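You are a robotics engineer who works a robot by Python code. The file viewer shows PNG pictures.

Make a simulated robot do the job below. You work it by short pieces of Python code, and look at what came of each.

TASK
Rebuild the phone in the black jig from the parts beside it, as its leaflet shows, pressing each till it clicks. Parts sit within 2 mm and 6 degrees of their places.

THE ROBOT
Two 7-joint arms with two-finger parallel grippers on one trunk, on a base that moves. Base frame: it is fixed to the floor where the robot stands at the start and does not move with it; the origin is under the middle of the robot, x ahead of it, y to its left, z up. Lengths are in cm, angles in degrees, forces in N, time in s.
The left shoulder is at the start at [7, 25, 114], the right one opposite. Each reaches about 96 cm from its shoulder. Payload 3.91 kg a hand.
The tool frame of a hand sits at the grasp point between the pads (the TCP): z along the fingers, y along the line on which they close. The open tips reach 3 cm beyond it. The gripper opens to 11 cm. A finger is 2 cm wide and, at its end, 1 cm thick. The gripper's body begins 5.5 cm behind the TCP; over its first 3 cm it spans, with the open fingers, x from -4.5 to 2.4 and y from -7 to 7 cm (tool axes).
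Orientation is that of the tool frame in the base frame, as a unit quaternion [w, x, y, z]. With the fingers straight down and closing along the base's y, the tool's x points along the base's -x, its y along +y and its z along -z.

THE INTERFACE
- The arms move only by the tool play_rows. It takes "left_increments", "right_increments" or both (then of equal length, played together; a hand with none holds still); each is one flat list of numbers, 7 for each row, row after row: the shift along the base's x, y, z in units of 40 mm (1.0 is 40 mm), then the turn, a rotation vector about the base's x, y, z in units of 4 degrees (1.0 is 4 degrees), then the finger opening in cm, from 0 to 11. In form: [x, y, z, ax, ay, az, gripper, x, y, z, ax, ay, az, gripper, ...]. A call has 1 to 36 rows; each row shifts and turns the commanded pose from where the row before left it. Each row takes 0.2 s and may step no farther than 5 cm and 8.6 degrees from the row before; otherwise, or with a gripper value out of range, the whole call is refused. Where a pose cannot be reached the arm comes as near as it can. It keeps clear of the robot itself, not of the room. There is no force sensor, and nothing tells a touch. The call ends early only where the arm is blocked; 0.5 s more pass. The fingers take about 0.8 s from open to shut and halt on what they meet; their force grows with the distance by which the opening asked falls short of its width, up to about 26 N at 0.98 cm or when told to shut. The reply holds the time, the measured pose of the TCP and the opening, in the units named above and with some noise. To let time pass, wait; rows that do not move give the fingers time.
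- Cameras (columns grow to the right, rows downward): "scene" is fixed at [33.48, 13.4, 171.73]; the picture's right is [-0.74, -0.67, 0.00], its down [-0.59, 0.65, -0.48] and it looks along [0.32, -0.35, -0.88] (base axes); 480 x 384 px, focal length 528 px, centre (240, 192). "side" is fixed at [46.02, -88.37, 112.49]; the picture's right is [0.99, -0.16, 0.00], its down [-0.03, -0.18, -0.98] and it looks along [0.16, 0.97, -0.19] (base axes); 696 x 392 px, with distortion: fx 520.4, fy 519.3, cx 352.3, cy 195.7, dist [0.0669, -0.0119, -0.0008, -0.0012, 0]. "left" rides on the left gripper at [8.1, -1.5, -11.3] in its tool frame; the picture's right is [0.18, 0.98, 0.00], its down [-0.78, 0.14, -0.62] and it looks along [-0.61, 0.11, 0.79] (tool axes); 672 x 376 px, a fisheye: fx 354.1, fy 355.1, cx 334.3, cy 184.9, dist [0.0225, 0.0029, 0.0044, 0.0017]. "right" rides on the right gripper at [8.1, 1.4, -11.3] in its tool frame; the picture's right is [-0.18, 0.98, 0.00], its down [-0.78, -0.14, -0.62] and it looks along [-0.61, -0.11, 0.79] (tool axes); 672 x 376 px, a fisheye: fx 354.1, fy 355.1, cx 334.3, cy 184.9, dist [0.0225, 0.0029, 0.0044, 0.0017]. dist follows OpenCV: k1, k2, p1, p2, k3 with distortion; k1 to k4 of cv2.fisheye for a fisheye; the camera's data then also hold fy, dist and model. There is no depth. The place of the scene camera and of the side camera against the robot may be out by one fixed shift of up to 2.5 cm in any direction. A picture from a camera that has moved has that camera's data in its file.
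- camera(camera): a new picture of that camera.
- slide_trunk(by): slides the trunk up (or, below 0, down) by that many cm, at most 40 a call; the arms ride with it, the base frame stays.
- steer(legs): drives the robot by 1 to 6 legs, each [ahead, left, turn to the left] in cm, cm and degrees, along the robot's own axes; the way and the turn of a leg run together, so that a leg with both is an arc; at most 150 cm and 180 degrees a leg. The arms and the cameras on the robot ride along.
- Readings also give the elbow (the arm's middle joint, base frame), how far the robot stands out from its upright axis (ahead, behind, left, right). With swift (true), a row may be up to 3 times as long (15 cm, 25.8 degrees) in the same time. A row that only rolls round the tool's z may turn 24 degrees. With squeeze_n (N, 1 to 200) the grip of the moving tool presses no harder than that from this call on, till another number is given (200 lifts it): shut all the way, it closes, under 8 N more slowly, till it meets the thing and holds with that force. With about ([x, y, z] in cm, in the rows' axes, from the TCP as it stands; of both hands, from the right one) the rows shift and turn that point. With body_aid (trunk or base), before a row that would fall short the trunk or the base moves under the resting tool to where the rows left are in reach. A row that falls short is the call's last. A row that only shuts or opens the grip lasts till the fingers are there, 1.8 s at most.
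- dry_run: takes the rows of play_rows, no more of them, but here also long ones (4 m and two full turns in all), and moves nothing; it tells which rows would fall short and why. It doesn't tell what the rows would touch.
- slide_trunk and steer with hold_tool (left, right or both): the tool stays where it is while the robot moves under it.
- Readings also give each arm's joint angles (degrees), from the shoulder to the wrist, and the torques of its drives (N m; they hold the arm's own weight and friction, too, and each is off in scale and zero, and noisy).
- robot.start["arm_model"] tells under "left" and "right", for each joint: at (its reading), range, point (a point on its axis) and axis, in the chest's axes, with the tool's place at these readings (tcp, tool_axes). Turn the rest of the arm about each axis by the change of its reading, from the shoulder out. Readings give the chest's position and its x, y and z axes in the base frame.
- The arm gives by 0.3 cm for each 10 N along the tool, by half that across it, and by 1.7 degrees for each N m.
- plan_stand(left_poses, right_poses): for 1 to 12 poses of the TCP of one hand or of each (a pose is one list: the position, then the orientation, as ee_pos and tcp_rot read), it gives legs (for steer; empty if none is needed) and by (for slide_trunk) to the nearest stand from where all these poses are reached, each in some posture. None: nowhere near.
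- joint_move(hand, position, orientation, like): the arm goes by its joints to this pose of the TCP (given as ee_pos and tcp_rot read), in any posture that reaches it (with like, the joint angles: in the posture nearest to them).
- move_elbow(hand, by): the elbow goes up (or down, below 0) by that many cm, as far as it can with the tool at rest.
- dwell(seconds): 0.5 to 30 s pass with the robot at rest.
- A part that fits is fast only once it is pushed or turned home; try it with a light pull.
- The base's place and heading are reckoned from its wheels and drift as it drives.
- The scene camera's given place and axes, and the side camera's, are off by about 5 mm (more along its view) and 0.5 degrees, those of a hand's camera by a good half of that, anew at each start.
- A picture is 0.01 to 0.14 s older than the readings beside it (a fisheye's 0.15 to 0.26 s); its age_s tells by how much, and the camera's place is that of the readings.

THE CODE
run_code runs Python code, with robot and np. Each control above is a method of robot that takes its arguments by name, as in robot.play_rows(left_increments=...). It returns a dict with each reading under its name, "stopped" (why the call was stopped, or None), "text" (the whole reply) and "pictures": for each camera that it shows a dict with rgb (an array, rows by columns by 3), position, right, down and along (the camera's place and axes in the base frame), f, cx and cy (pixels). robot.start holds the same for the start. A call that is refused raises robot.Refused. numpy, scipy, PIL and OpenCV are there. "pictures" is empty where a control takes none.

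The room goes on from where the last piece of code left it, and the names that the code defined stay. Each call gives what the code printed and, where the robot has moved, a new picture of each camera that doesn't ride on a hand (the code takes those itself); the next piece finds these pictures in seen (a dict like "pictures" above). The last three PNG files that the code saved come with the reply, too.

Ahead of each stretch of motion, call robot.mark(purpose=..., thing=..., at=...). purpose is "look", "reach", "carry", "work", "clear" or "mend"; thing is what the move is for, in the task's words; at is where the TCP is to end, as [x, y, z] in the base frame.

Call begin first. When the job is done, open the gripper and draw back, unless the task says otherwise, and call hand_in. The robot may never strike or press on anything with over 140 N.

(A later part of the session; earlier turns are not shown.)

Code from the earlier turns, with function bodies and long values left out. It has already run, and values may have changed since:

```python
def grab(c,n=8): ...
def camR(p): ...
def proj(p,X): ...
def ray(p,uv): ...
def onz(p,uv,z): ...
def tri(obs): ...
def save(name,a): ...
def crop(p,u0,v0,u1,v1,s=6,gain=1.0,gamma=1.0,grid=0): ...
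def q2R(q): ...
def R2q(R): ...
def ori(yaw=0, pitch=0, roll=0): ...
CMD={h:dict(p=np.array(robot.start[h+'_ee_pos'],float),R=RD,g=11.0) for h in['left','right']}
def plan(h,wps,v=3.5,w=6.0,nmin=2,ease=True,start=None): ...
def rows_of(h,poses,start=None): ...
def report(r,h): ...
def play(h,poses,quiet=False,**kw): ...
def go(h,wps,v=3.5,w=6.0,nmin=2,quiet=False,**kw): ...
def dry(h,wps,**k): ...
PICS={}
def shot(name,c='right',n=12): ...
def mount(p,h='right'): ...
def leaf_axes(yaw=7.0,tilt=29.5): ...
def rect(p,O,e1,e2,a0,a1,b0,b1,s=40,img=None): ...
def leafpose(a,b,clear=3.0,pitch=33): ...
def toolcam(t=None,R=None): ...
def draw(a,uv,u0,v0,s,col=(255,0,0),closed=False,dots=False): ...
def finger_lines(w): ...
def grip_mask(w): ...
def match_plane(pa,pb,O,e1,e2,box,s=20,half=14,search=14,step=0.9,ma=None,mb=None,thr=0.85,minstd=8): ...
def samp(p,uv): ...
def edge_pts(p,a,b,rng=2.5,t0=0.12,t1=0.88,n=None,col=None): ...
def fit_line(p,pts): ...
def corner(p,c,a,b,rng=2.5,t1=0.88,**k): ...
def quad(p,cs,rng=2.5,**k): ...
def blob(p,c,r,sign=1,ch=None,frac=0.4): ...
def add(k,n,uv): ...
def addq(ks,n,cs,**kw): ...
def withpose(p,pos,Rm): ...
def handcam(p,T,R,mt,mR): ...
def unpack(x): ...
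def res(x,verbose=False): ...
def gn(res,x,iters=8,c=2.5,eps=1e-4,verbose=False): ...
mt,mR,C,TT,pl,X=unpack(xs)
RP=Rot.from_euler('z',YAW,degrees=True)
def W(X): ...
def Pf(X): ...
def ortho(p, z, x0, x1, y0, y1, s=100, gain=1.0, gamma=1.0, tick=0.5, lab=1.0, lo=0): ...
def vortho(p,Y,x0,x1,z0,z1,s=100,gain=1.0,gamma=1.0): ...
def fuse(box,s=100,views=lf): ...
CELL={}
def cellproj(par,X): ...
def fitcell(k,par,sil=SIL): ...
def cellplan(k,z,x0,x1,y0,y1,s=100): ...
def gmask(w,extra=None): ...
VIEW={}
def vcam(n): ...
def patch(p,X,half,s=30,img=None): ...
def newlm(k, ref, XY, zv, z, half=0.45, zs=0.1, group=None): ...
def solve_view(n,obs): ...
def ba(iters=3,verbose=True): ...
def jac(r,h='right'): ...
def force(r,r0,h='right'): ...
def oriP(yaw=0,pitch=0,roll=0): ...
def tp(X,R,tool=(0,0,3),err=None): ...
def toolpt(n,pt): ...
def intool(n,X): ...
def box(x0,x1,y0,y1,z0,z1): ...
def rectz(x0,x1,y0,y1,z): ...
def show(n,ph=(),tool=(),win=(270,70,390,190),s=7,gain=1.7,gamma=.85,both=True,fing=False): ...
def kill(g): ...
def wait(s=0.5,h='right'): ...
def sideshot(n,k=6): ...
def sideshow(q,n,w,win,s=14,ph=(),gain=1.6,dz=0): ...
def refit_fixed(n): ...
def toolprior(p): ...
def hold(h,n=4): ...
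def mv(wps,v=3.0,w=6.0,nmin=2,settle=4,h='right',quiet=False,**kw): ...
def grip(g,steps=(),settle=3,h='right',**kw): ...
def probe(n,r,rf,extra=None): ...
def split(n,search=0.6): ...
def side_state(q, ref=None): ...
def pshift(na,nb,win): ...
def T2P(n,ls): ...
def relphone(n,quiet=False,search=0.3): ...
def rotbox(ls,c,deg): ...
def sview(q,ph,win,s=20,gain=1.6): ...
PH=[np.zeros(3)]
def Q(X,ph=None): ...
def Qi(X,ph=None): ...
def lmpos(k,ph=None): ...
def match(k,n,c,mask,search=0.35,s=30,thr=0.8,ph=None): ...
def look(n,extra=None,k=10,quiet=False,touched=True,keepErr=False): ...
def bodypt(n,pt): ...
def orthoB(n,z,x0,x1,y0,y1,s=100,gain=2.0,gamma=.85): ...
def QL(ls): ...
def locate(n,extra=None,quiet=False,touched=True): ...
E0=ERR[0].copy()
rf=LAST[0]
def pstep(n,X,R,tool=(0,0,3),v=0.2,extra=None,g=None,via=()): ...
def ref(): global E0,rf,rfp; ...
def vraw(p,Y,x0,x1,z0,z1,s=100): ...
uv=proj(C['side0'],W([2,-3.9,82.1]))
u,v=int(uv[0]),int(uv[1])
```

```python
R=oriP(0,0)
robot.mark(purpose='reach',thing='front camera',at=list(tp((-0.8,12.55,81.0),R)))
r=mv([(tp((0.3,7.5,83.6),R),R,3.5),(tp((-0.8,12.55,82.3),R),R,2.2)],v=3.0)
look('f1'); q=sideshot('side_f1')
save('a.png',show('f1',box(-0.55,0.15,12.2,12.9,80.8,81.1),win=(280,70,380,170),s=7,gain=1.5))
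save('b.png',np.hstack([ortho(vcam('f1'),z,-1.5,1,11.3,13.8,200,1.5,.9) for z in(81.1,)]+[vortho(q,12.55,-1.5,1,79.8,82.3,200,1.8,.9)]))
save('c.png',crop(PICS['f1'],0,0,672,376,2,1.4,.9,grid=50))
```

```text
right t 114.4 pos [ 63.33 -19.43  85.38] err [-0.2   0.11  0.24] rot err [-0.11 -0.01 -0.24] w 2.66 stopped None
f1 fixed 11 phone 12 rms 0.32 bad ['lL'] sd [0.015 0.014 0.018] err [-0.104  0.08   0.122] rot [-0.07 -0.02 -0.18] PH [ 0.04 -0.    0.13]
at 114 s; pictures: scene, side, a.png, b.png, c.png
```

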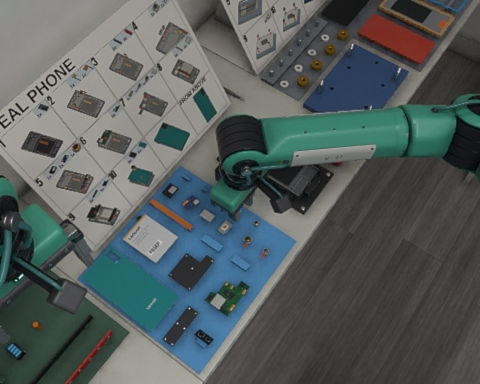

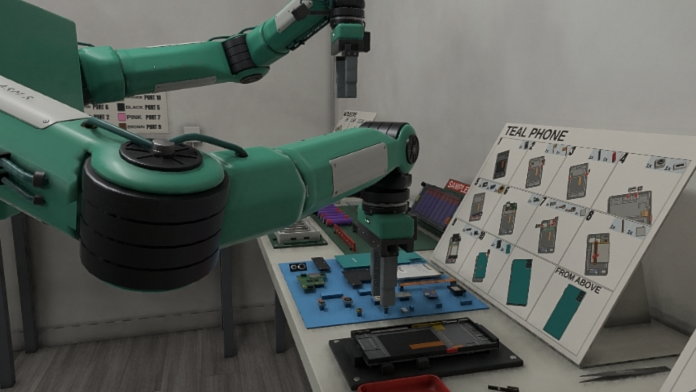

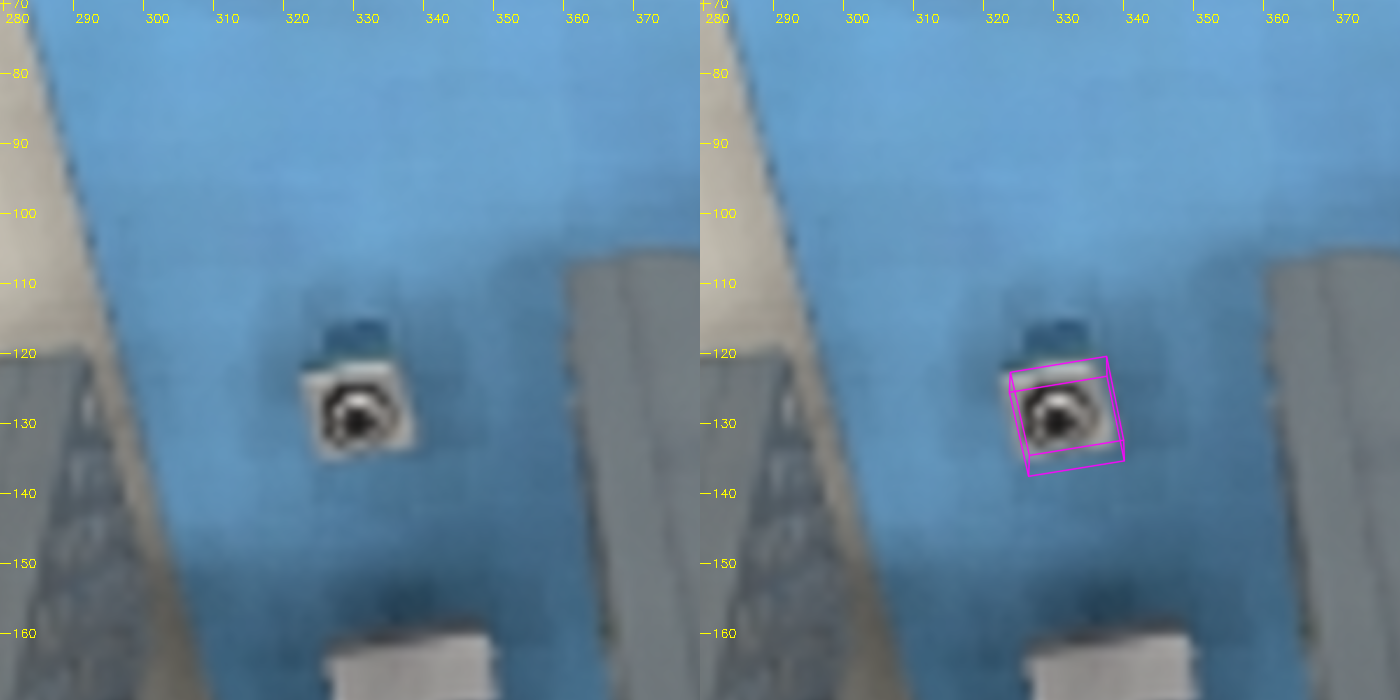

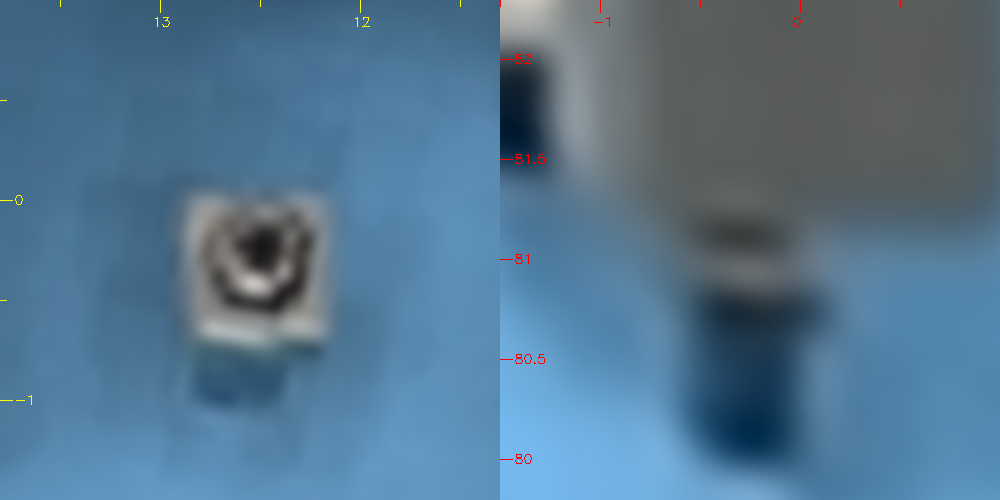

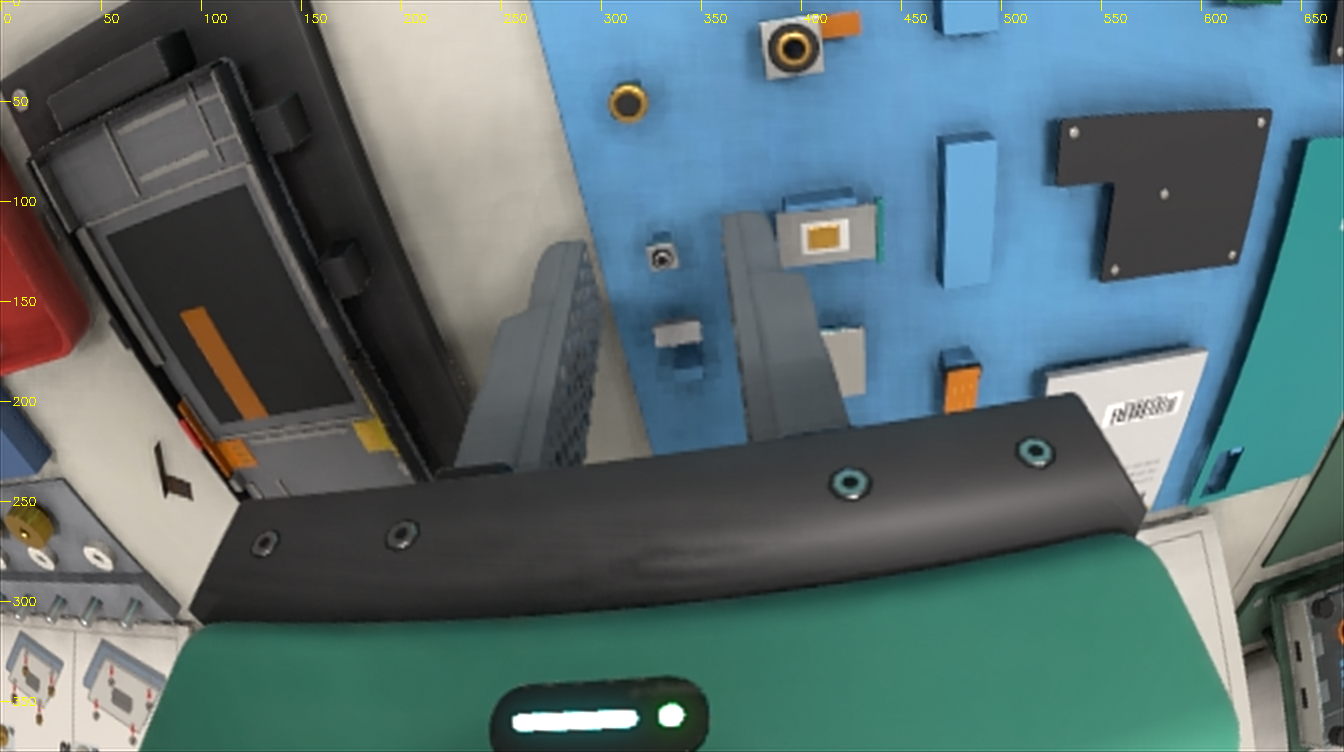

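```python
r=mv([(tp((-0.77,12.515,80.95),R),R,1.2)],v=0.8)
look('f2'); q=sideshot('side_f2')
print('tip',toolpt('f2',(0,0,3)).round(3),'part in tool',intool('f2',(-0.22,12.515,80.8)).round(2))
FC=box(-0.57,0.13,12.165,12.865,80.8,80.98)
save('a.png',show('f2',FC,win=(295,85,365,155),s=10,gain=1.7,fing=True))
```

```text
right t 116.1 pos [ 63.34 -19.45  84.09] err [-0.21  0.11  0.26] rot err [-0.02  0.34 -0.24] w 1.21 stopped None
f2 fixed 11 phone 11 rms 0.3 bad [] sd [0.011 0.01  0.016] err [-0.101  0.098  0.138] rot [-0.03  0.29 -0.17] PH [ 0.04 -0.03  0.12]
tip [-0.783 12.533 80.967] part in tool [-0.56 -0.02  3.16]
at 116 s; pictures: scene, side, a.png
```

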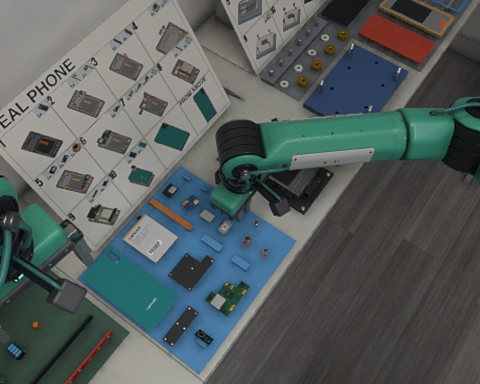

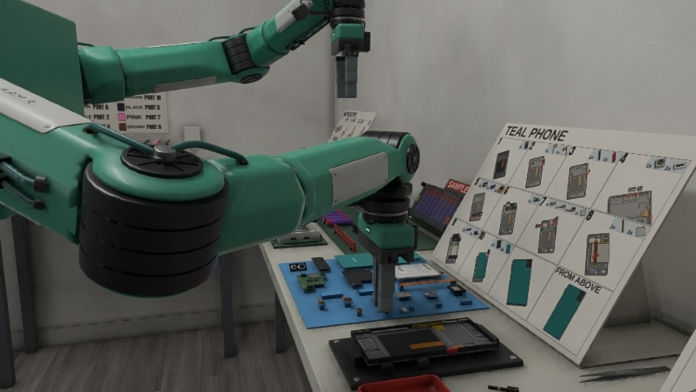

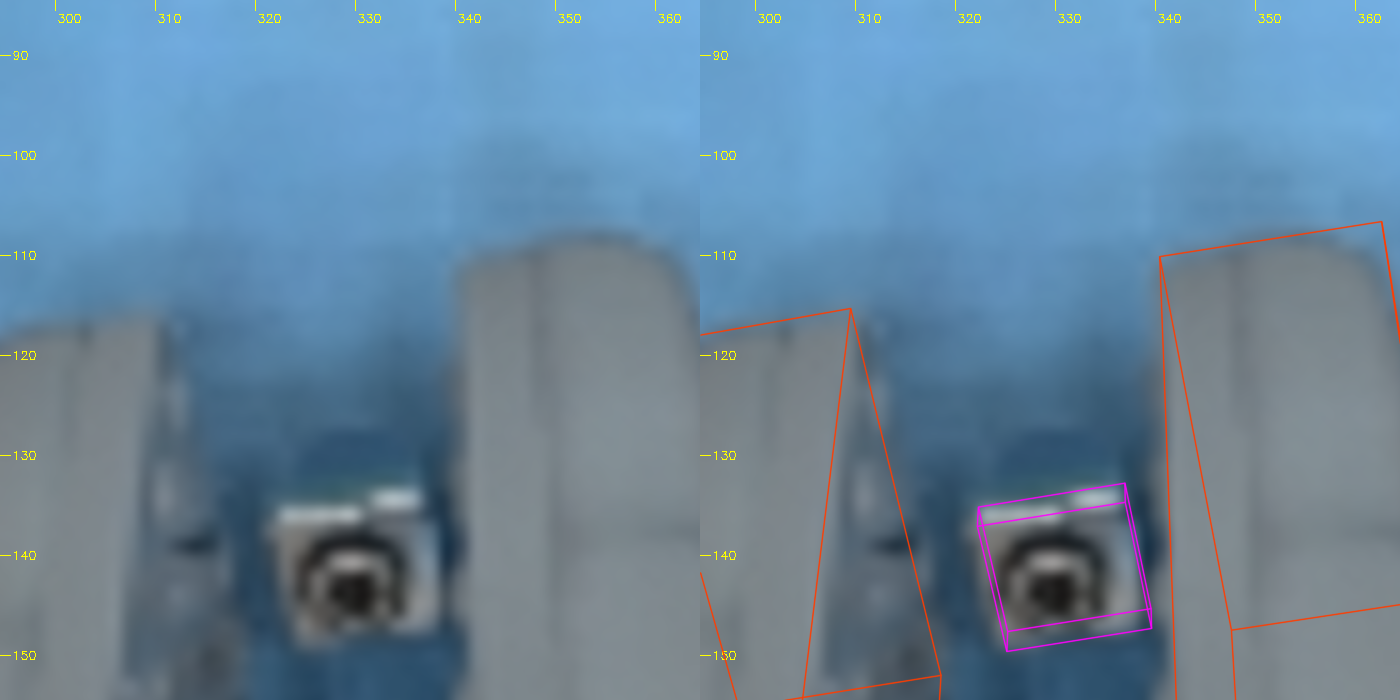

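```python
r=grip(0,settle=3,squeeze_n=6)
look('f3',quiet=True)
print('tip',toolpt('f3',(0,0,3)).round(3),'part in tool',intool('f3',(-0.22,12.515,80.8)).round(2))
save('a.png',show('f3',FC,win=(295,85,365,155),s=10,gain=1.9,fing=True))
```

```text
right t 117.5 pos [ 63.29 -19.48  84.07] err [-0.26  0.08  0.24] rot err [ 0.22  0.13 -0.13] w 0.59 stopped None
tip [-0.772 12.458 80.97 ] part in tool [-0.55  0.06  3.17]
at 118 s; pictures: scene, side, a.png
```

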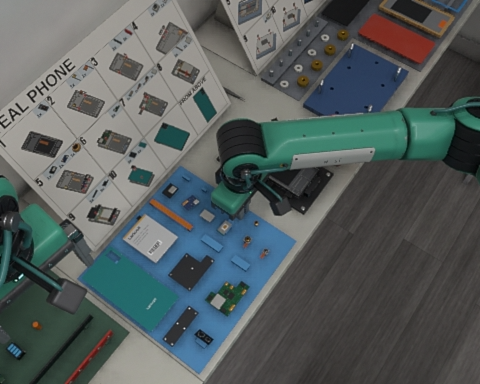

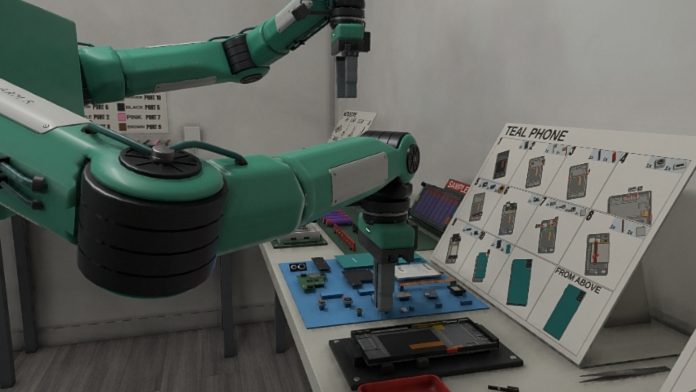

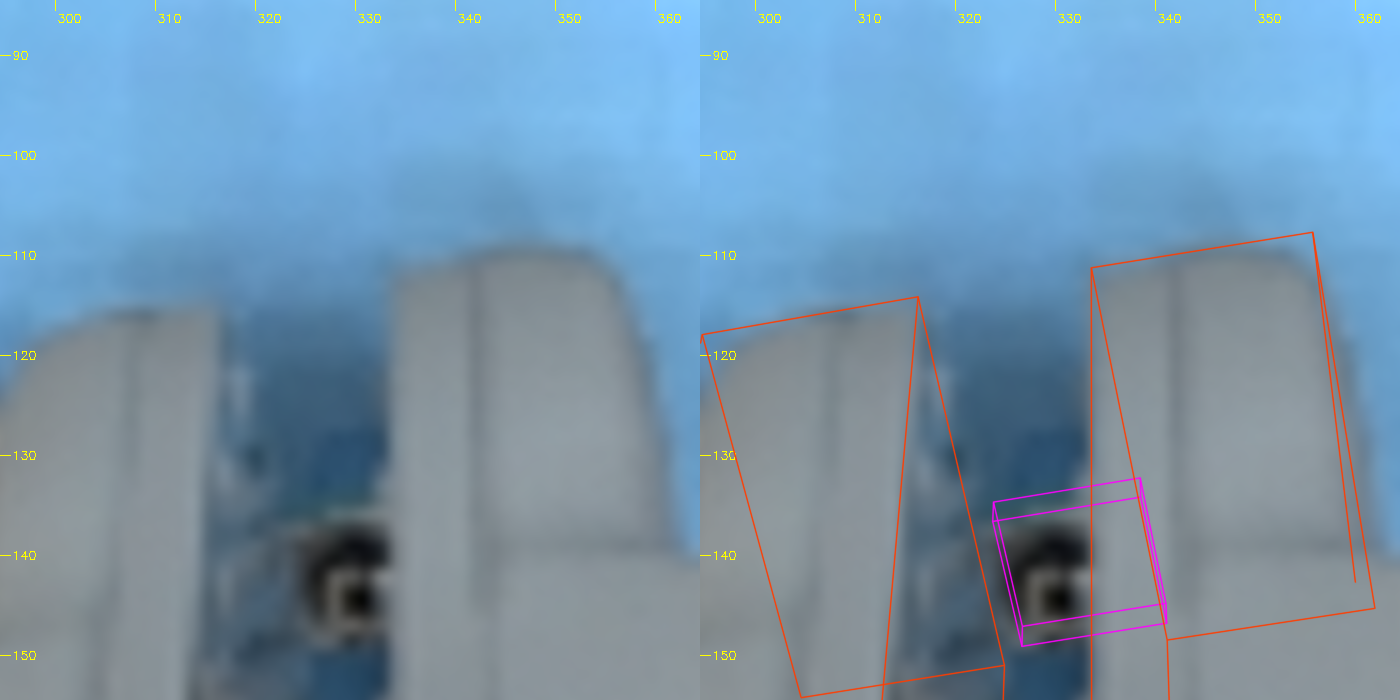

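```python
PT=(-0.57,0,3.12); EX=[(x,y,z) for x in(-1,-0.1) for y in(-.4,.4) for z in(2.7,3.2)]
Rp=oriP(PH[0][2],0)
robot.mark(purpose='carry',thing='front camera',at=list(tp(Q((7.38,-1.11,81.88)),Rp,PT)))
r=mv([(tp((-0.2,12.45,81.6),R,PT),R,None,1.0),(tp((0.8,10.5,83.1),R,PT),R,None,2.5),(tp(Q((6.9,-0.3,83.1)),Rp,PT),Rp,None,3.3),(tp(Q((7.36,-1.11,82.5)),Rp,PT),Rp,None,1.0)])
look('f4',extra=EX); q=sideshot('side_f4')
print('part',bodypt('f4',PT).round(3))
PK=rectz(6.98,7.93,-1.5,-0.72,81.85)+rectz(6.98,7.93,-0.38,0.98,81.85)
FT=box(PT[0]-.35,PT[0]+.35,-.35,.35,PT[2]-.18,PT[2])
save('a.png',show('f4',QL(PK),FT,win=(295,100,375,170),s=10,gain=2.2,fing=True))
save('b.png',crop(PICS['f4'],0,0,672,376,2,1.4,.9,grid=50))
```

```text
right t 120.6 pos [ 72.44 -32.2   85.77] err [-0.15  0.03  0.29] rot err [ 0.    0.   -0.28] w 0.59 stopped None
f4 fixed 5 phone 5 rms 0.34 bad ['shFL'] sd [0.026 0.029 0.034] err [-0.124 -0.025  0.181] rot [ 0.    0.02 -0.18] PH [ 0.02  0.02 -0.02]
part [ 7.368 -1.176 82.539]
at 121 s; pictures: scene, side, a.png, b.png
```

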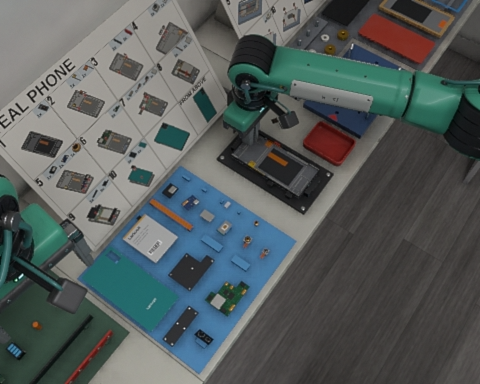

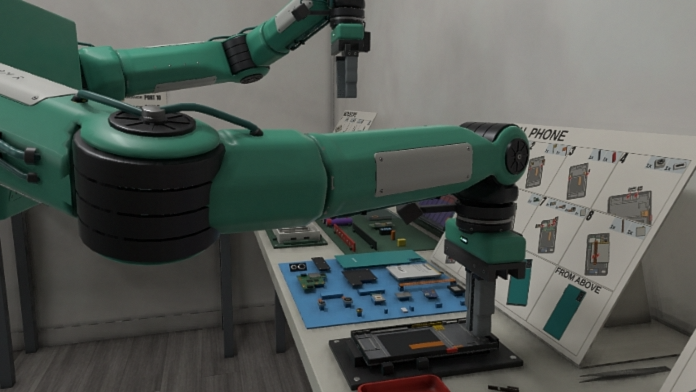

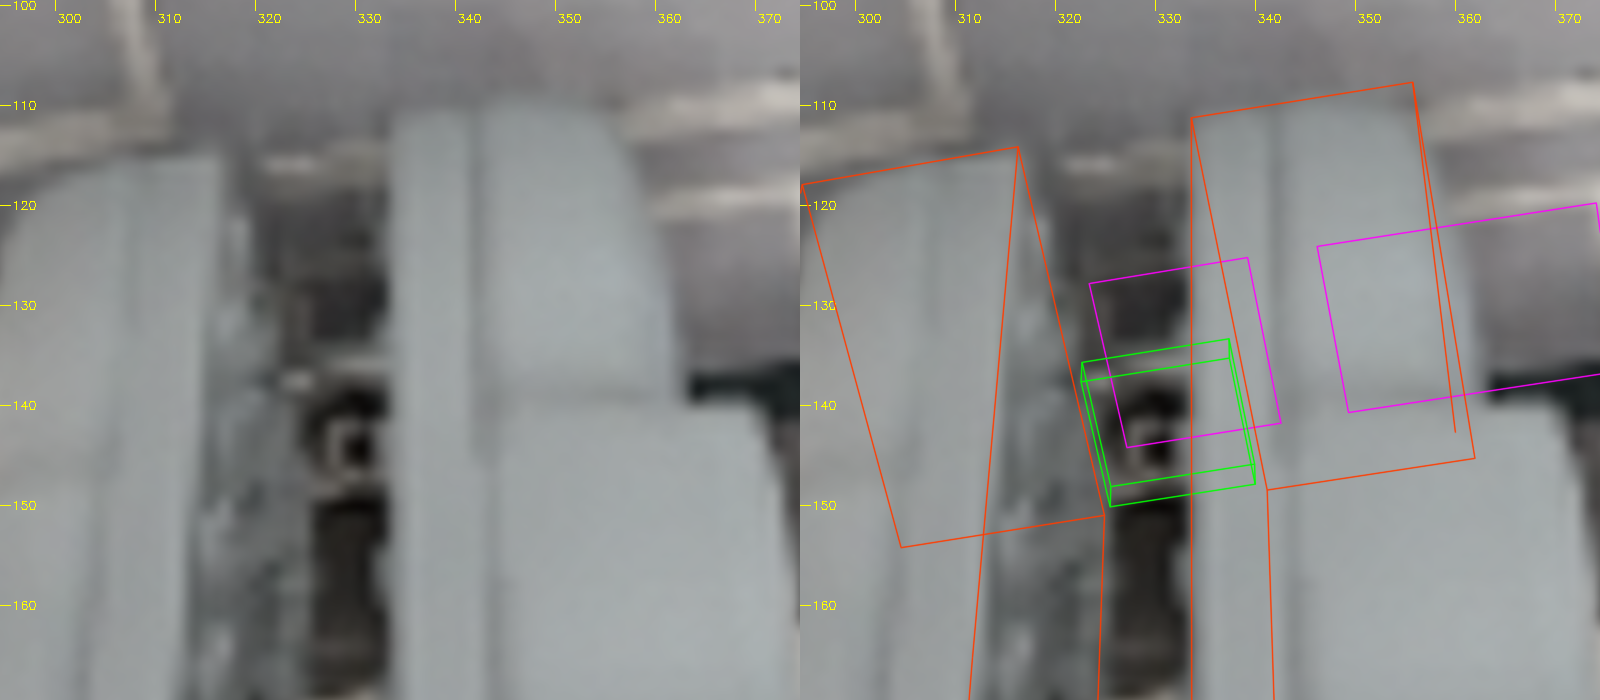

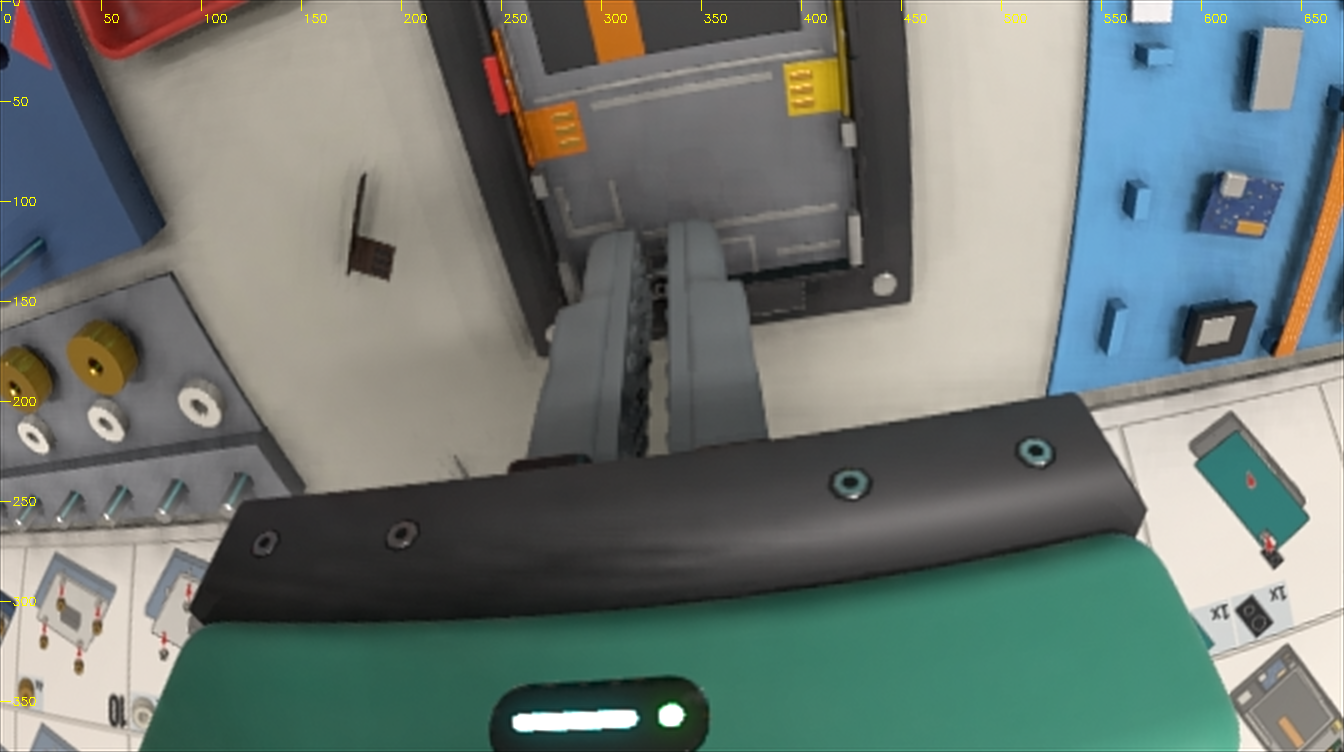

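```python
ref()
r=pstep('f5',(7.38,-1.11,81.9),Rp,PT,v=0.3,extra=EX)
save('a.png',show('f5',QL(PK+rectz(6.4,6.52,-1.5,3.15,81.8)),FT,win=(295,100,385,170),s=9,gain=2.4,fing=True))
```

```text
f5 cmd [ 7.38 -1.11 81.9 ] F [-1.5  0.4  0.3] pt on body [ 7.447 -1.063 81.889] read gave [-0.12  0.03 -0.04] w 0.59 PH [-0.03  0.03 -0.  ]
at 123 s; pictures: scene, side, a.png
```

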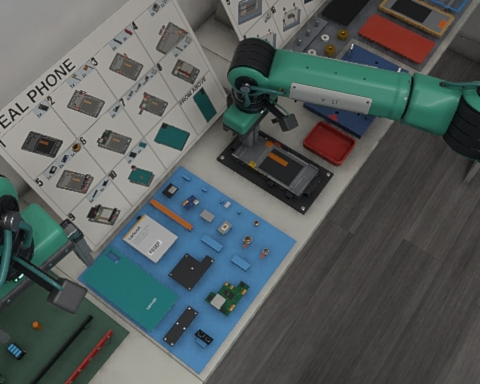

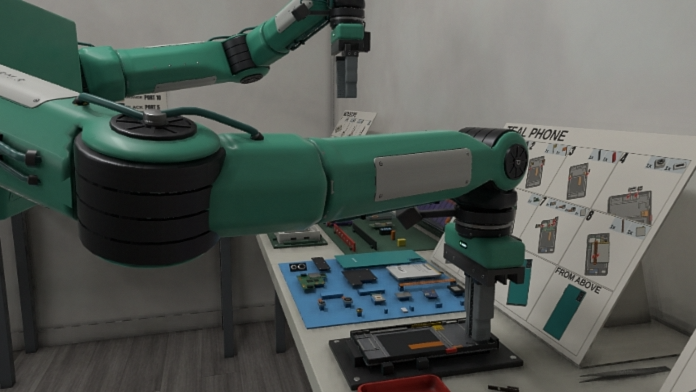

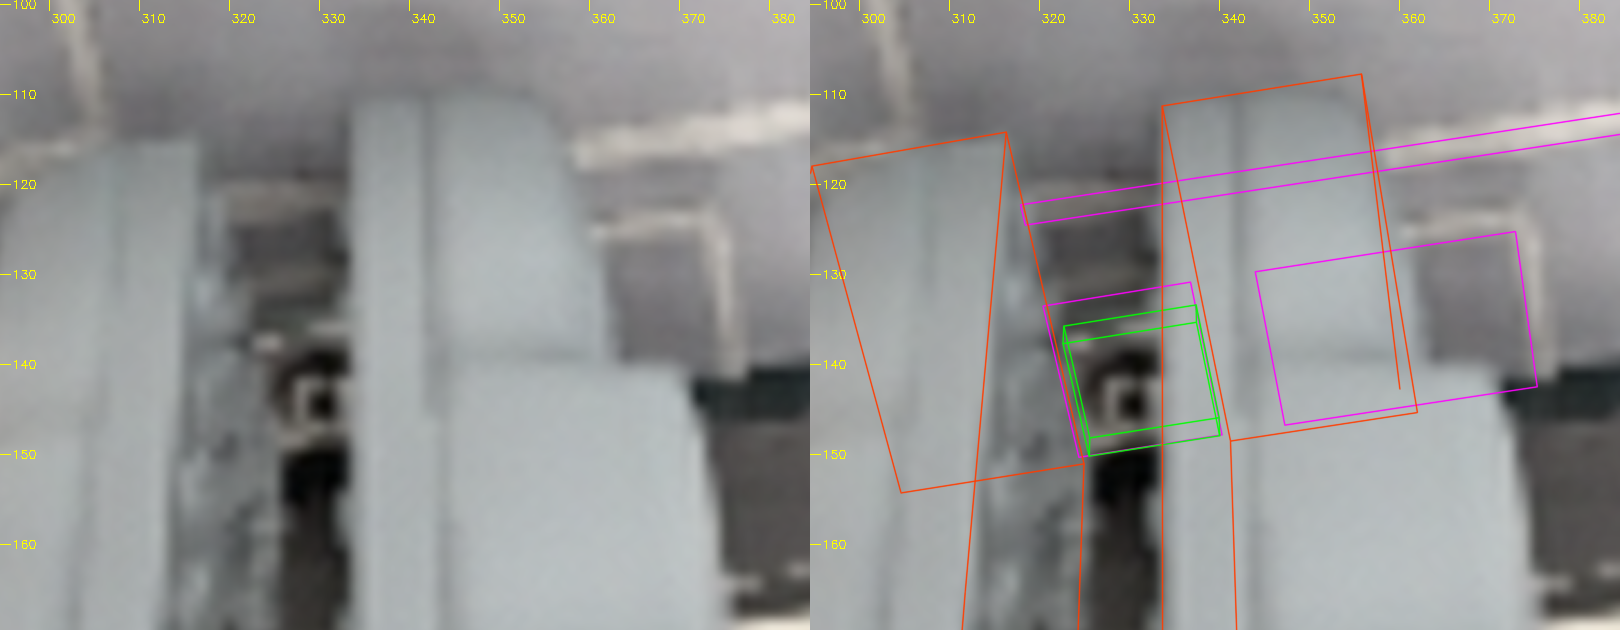

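```python
PHs=PH[0].copy()
d=np.array([-0.11,-0.03,-0.04])
r=mv([(CMD['right']['p']+RP.apply(d),Rp)],v=0.2,quiet=True)
look('f6',extra=EX,keepErr=True); print(bodypt('f6',PT).round(3),RP.inv().apply(force(r,rf)).round(1))
save('a.png',show('f6',QL(PK+rectz(6.4,6.52,-1.5,3.15,81.8)),FT,win=(295,100,385,170),s=9,gain=2.4,fing=True))
```

```text
f6 fixed 5 phone 6 rms 0.34 bad [] sd [0.026 0.029 0.03 ] err [-0.068 -0.006  0.166] rot [-0.01 -0.01 -0.19] PH [-0.05  0.03 -0.11]
[ 7.395 -1.125 81.845] [-1.1  0.8  0.5]
at 124 s; pictures: scene, side, a.png
```

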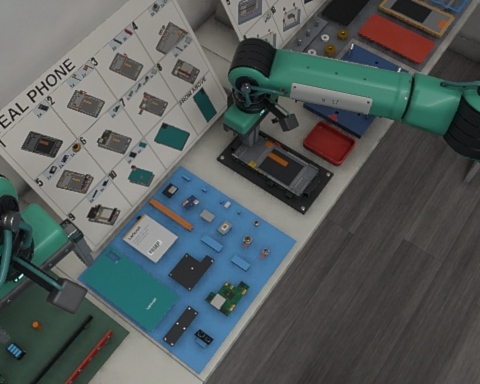

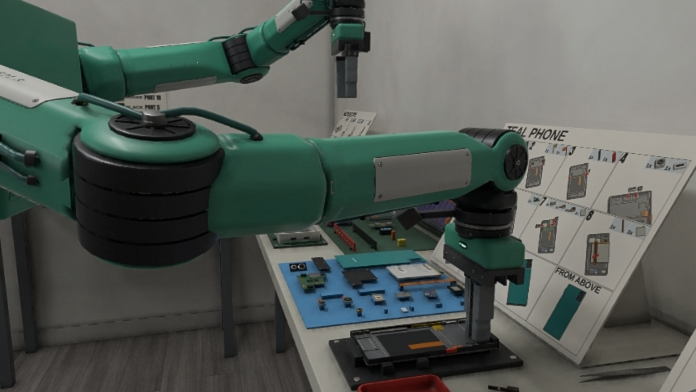

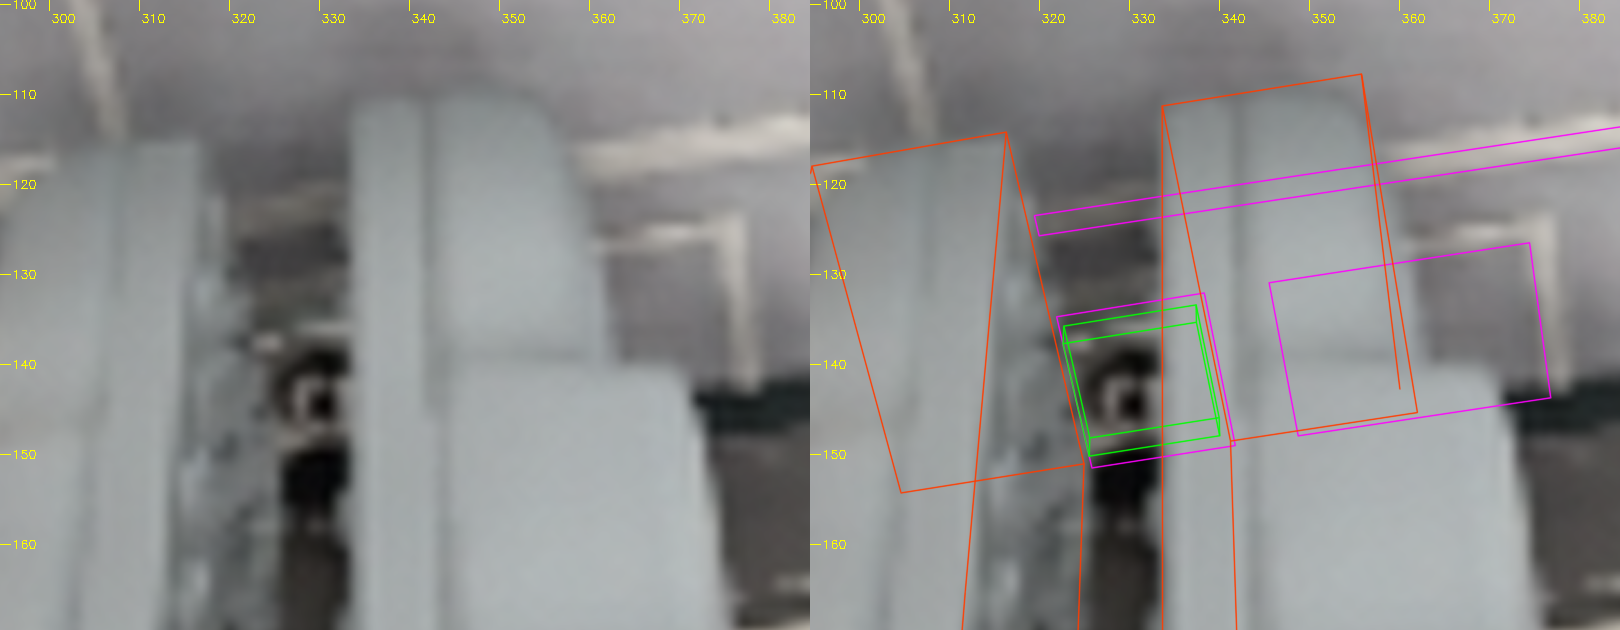

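```python
p0=CMD['right']['p'].copy()
robot.mark(purpose='clear',thing='front camera',at=list(p0+[0,0,0.6]))
r=play('right',[(p0,Rp,1.3)]*3+[(p0+[0,0,0.2],Rp,1.3),(p0+[0,0,0.45],Rp,1.3)]+[(p0+[0,0,0.6],Rp,1.3)]*5)
look('f7'); q=sideshot('side_f7',10)
FCp=lambda X,Y,z:box(X-.35,X+.35,Y-.35,Y+.35,z,z+.18)
save('a.png',show('f7',QL(PK+FCp(7.40,-1.12,81.8)),win=(295,100,385,170),s=9,gain=2.4))
save('b.png',orthoB('f7',81.98,6,8.5,-2.5,1.5,200,2.6))
```

```text
right t 126.4 pos [ 72.22 -32.17  85.67] err [-0.26  0.03  0.27] rot err [-0.01  0.11 -0.16] w 1.32 stopped None
f7 fixed 5 phone 6 rms 0.32 bad [] sd [0.027 0.032 0.032] err [-0.156  0.043  0.144] rot [ 0.    0.1  -0.19] PH [-0.06  0.04 -0.11]
at 126 s; pictures: scene, side, a.png, b.png
```

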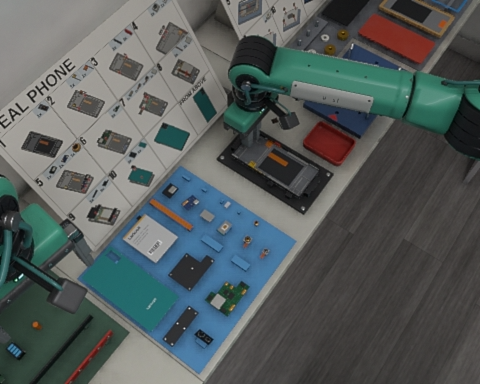

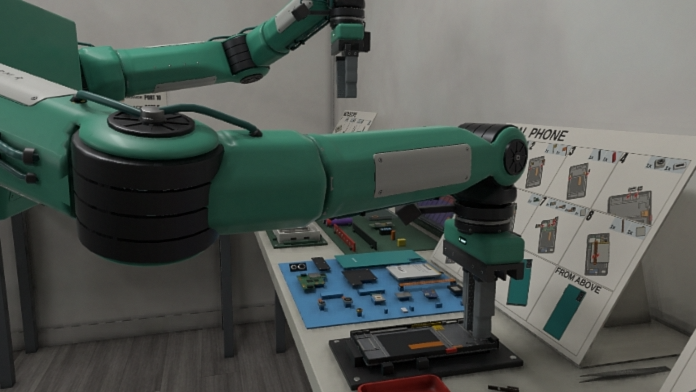

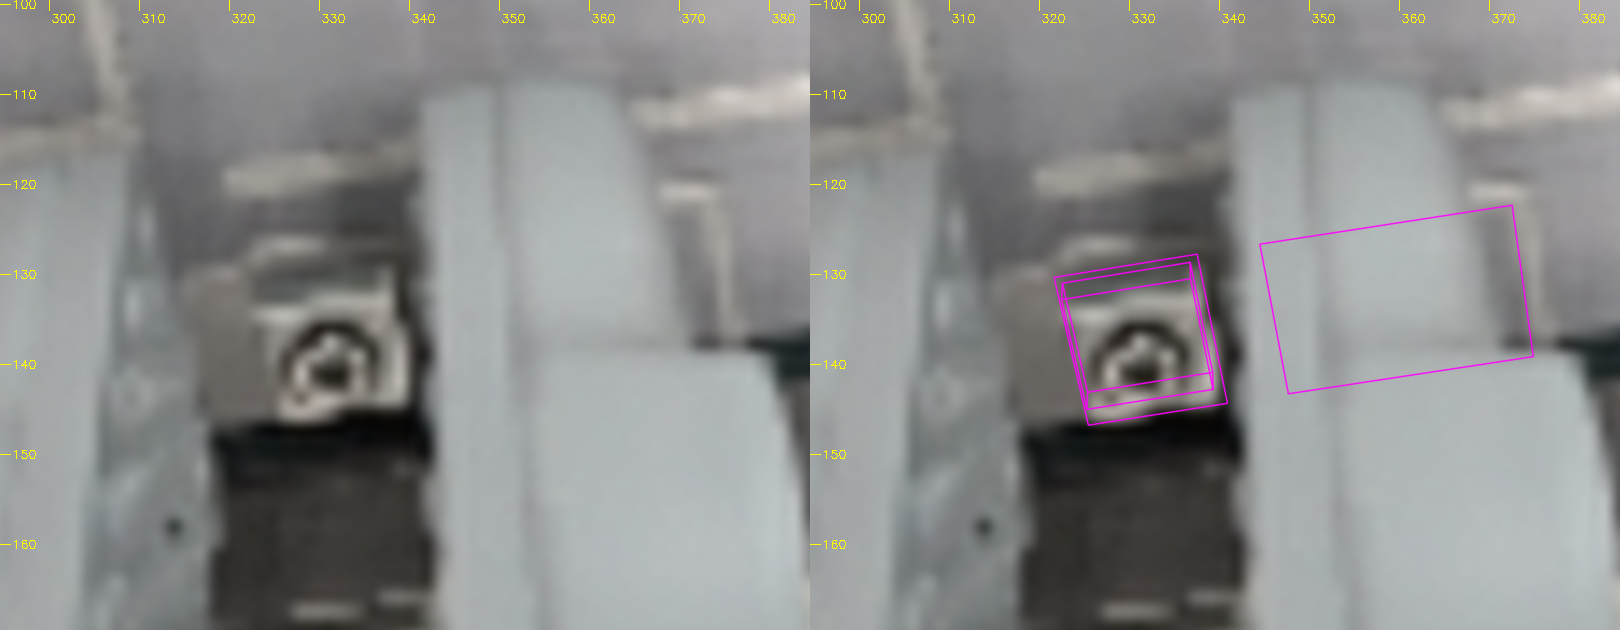

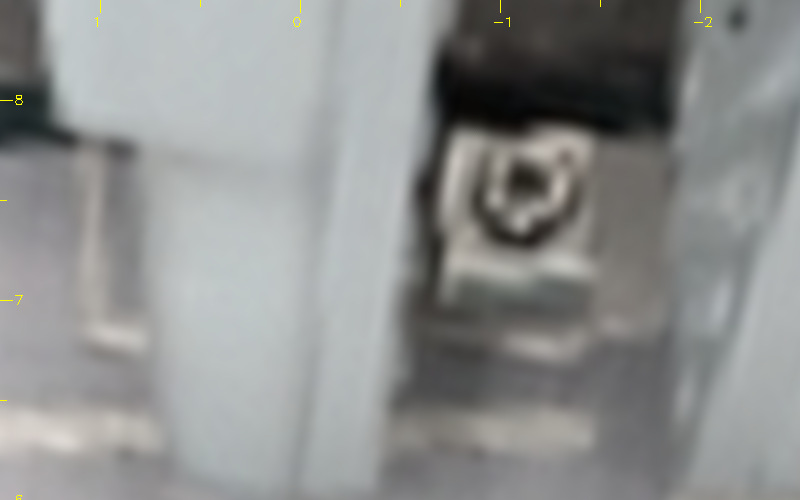

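```python
ref(); FP=(-0.64,-1.1,3.12)
robot.mark(purpose='work',thing='front camera',at=list(tp(Q((7.42,-1.11,82.0)),Rp,FP)))
r=pstep('f8',(7.42,-1.11,81.75),Rp,FP,v=0.25,via=[((7.42,-1.11,82.5),0.6)])
q=sideshot('side_f8',10)
save('a.png',show('f8',QL(PK),win=(285,100,385,170),s=8,gain=2.4))
```

```text
f8 cmd [ 7.42 -1.11 81.75] F [-1.2 -0.5  4.2] pt on body [ 7.428 -1.142 82.061] read gave [-0.04 -0.19  0.33] w 1.31 PH [-0.06  0.04 -0.09]
at 129 s; pictures: scene, side, a.png
```

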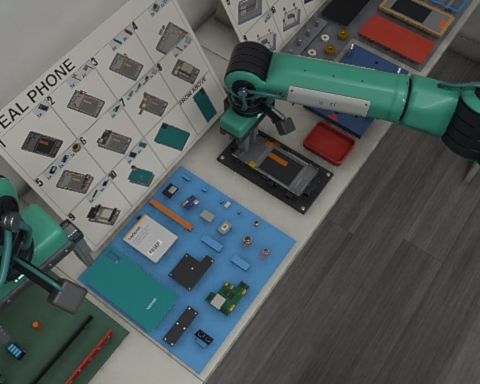

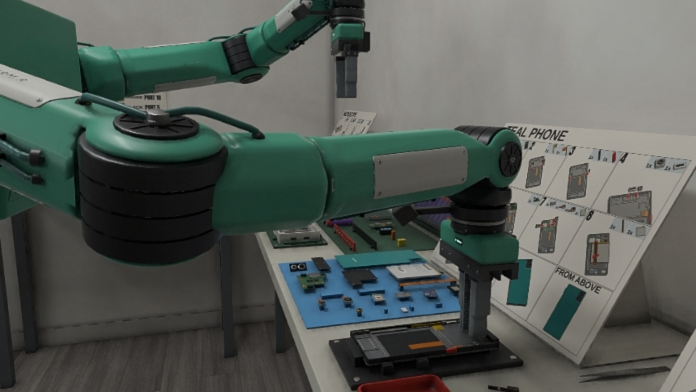

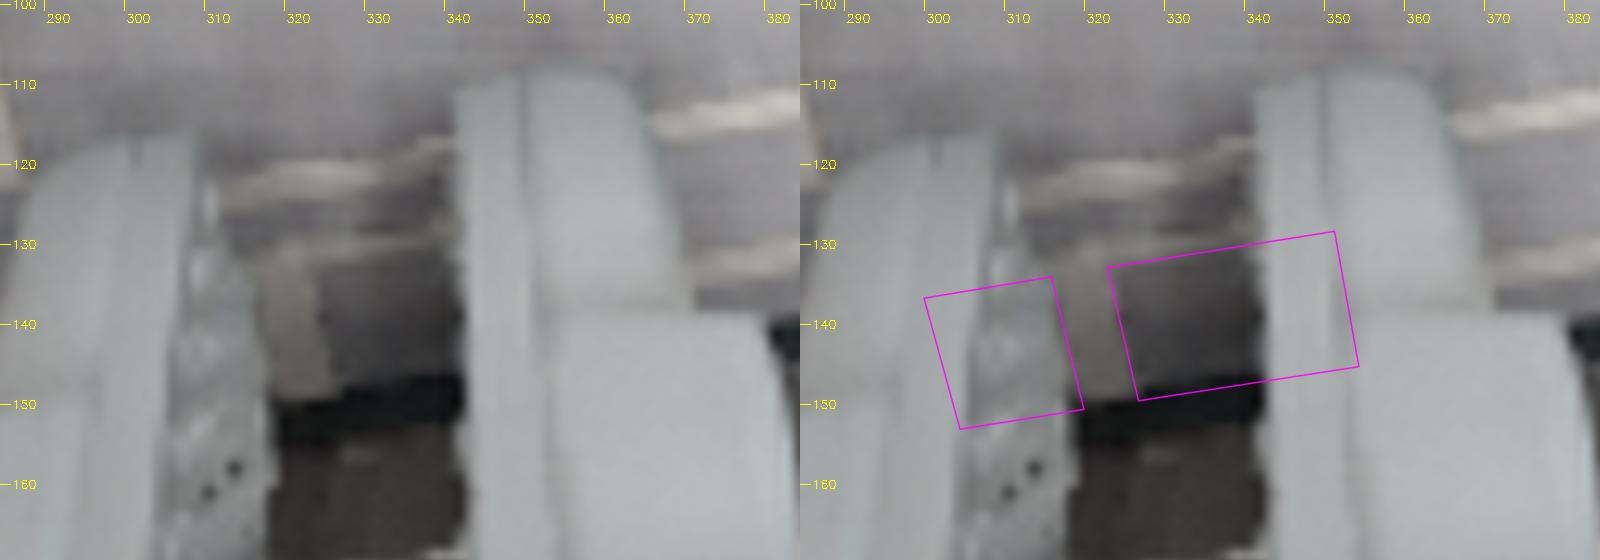

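```python
r=pstep('f9',(7.42,-1.11,81.45),Rp,FP,v=0.2)
q=sideshot('side_f9',10); print(side_state(q))
```

```text
f9 cmd [ 7.42 -1.11 81.45] F [-2.6 -1.3  9.2] pt on body [ 7.44  -1.126 82.035] read gave [-0.01 -0.17  0.61] w 1.33 PH [-0.04  0.02 -0.01] 
{'Lnear': 0.02, 'Lmid': 0.019, 'Lfar': 0.007, 'Rnear': 0.017, 'Rfar': 0.012, 'matedge': 0.001}
at 130 s; pictures: scene, side
```

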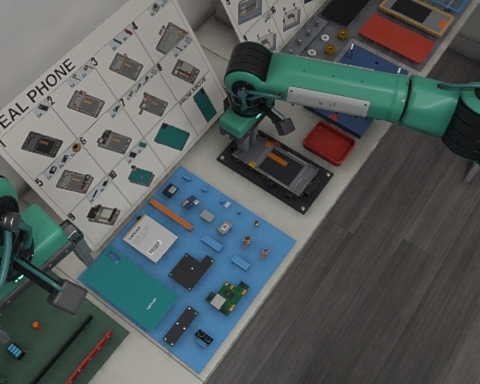

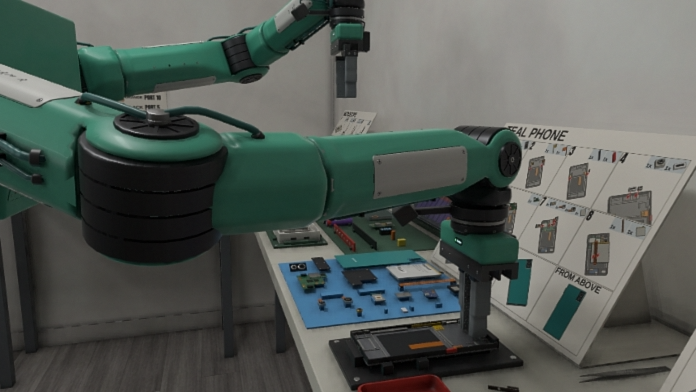

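```python
R=oriP(0,0)
robot.mark(purpose='clear',thing='front camera',at=list(tp((6.6,2.6,83.6),R)))
r=mv([(tp(Q((7.42,-1.11,82.6)),Rp,FP,err=E0),Rp,None,0.6),(tp((6.6,2.6,83.6),R),R,1.9,2.0)])
look('f10'); q=sideshot('side_f10',10)
save('a.png',np.vstack([orthoB(n,81.98,6.2,8.5,-2.5,1.5,200,2.6) for n in('f7','f10')]))
save('b.png',np.vstack([vortho(PICS[n],-1.11,5.5,9,81.4,82.8,250,2.5,.8) for n in('side_r15','side_f10')]))
```

```text
right t 132.7 pos [ 71.62 -28.52  86.78] err [-0.38  0.06  0.32] rot err [-0.13  0.22 -0.13] w 1.9 stopped None
f10 fixed 10 phone 9 rms 0.38 bad [] sd [0.018 0.021 0.021] err [-0.148  0.026  0.179] rot [-0.12  0.22 -0.14] PH [-0.02  0.06 -0.09]
at 133 s; pictures: scene, side, a.png, b.png
```

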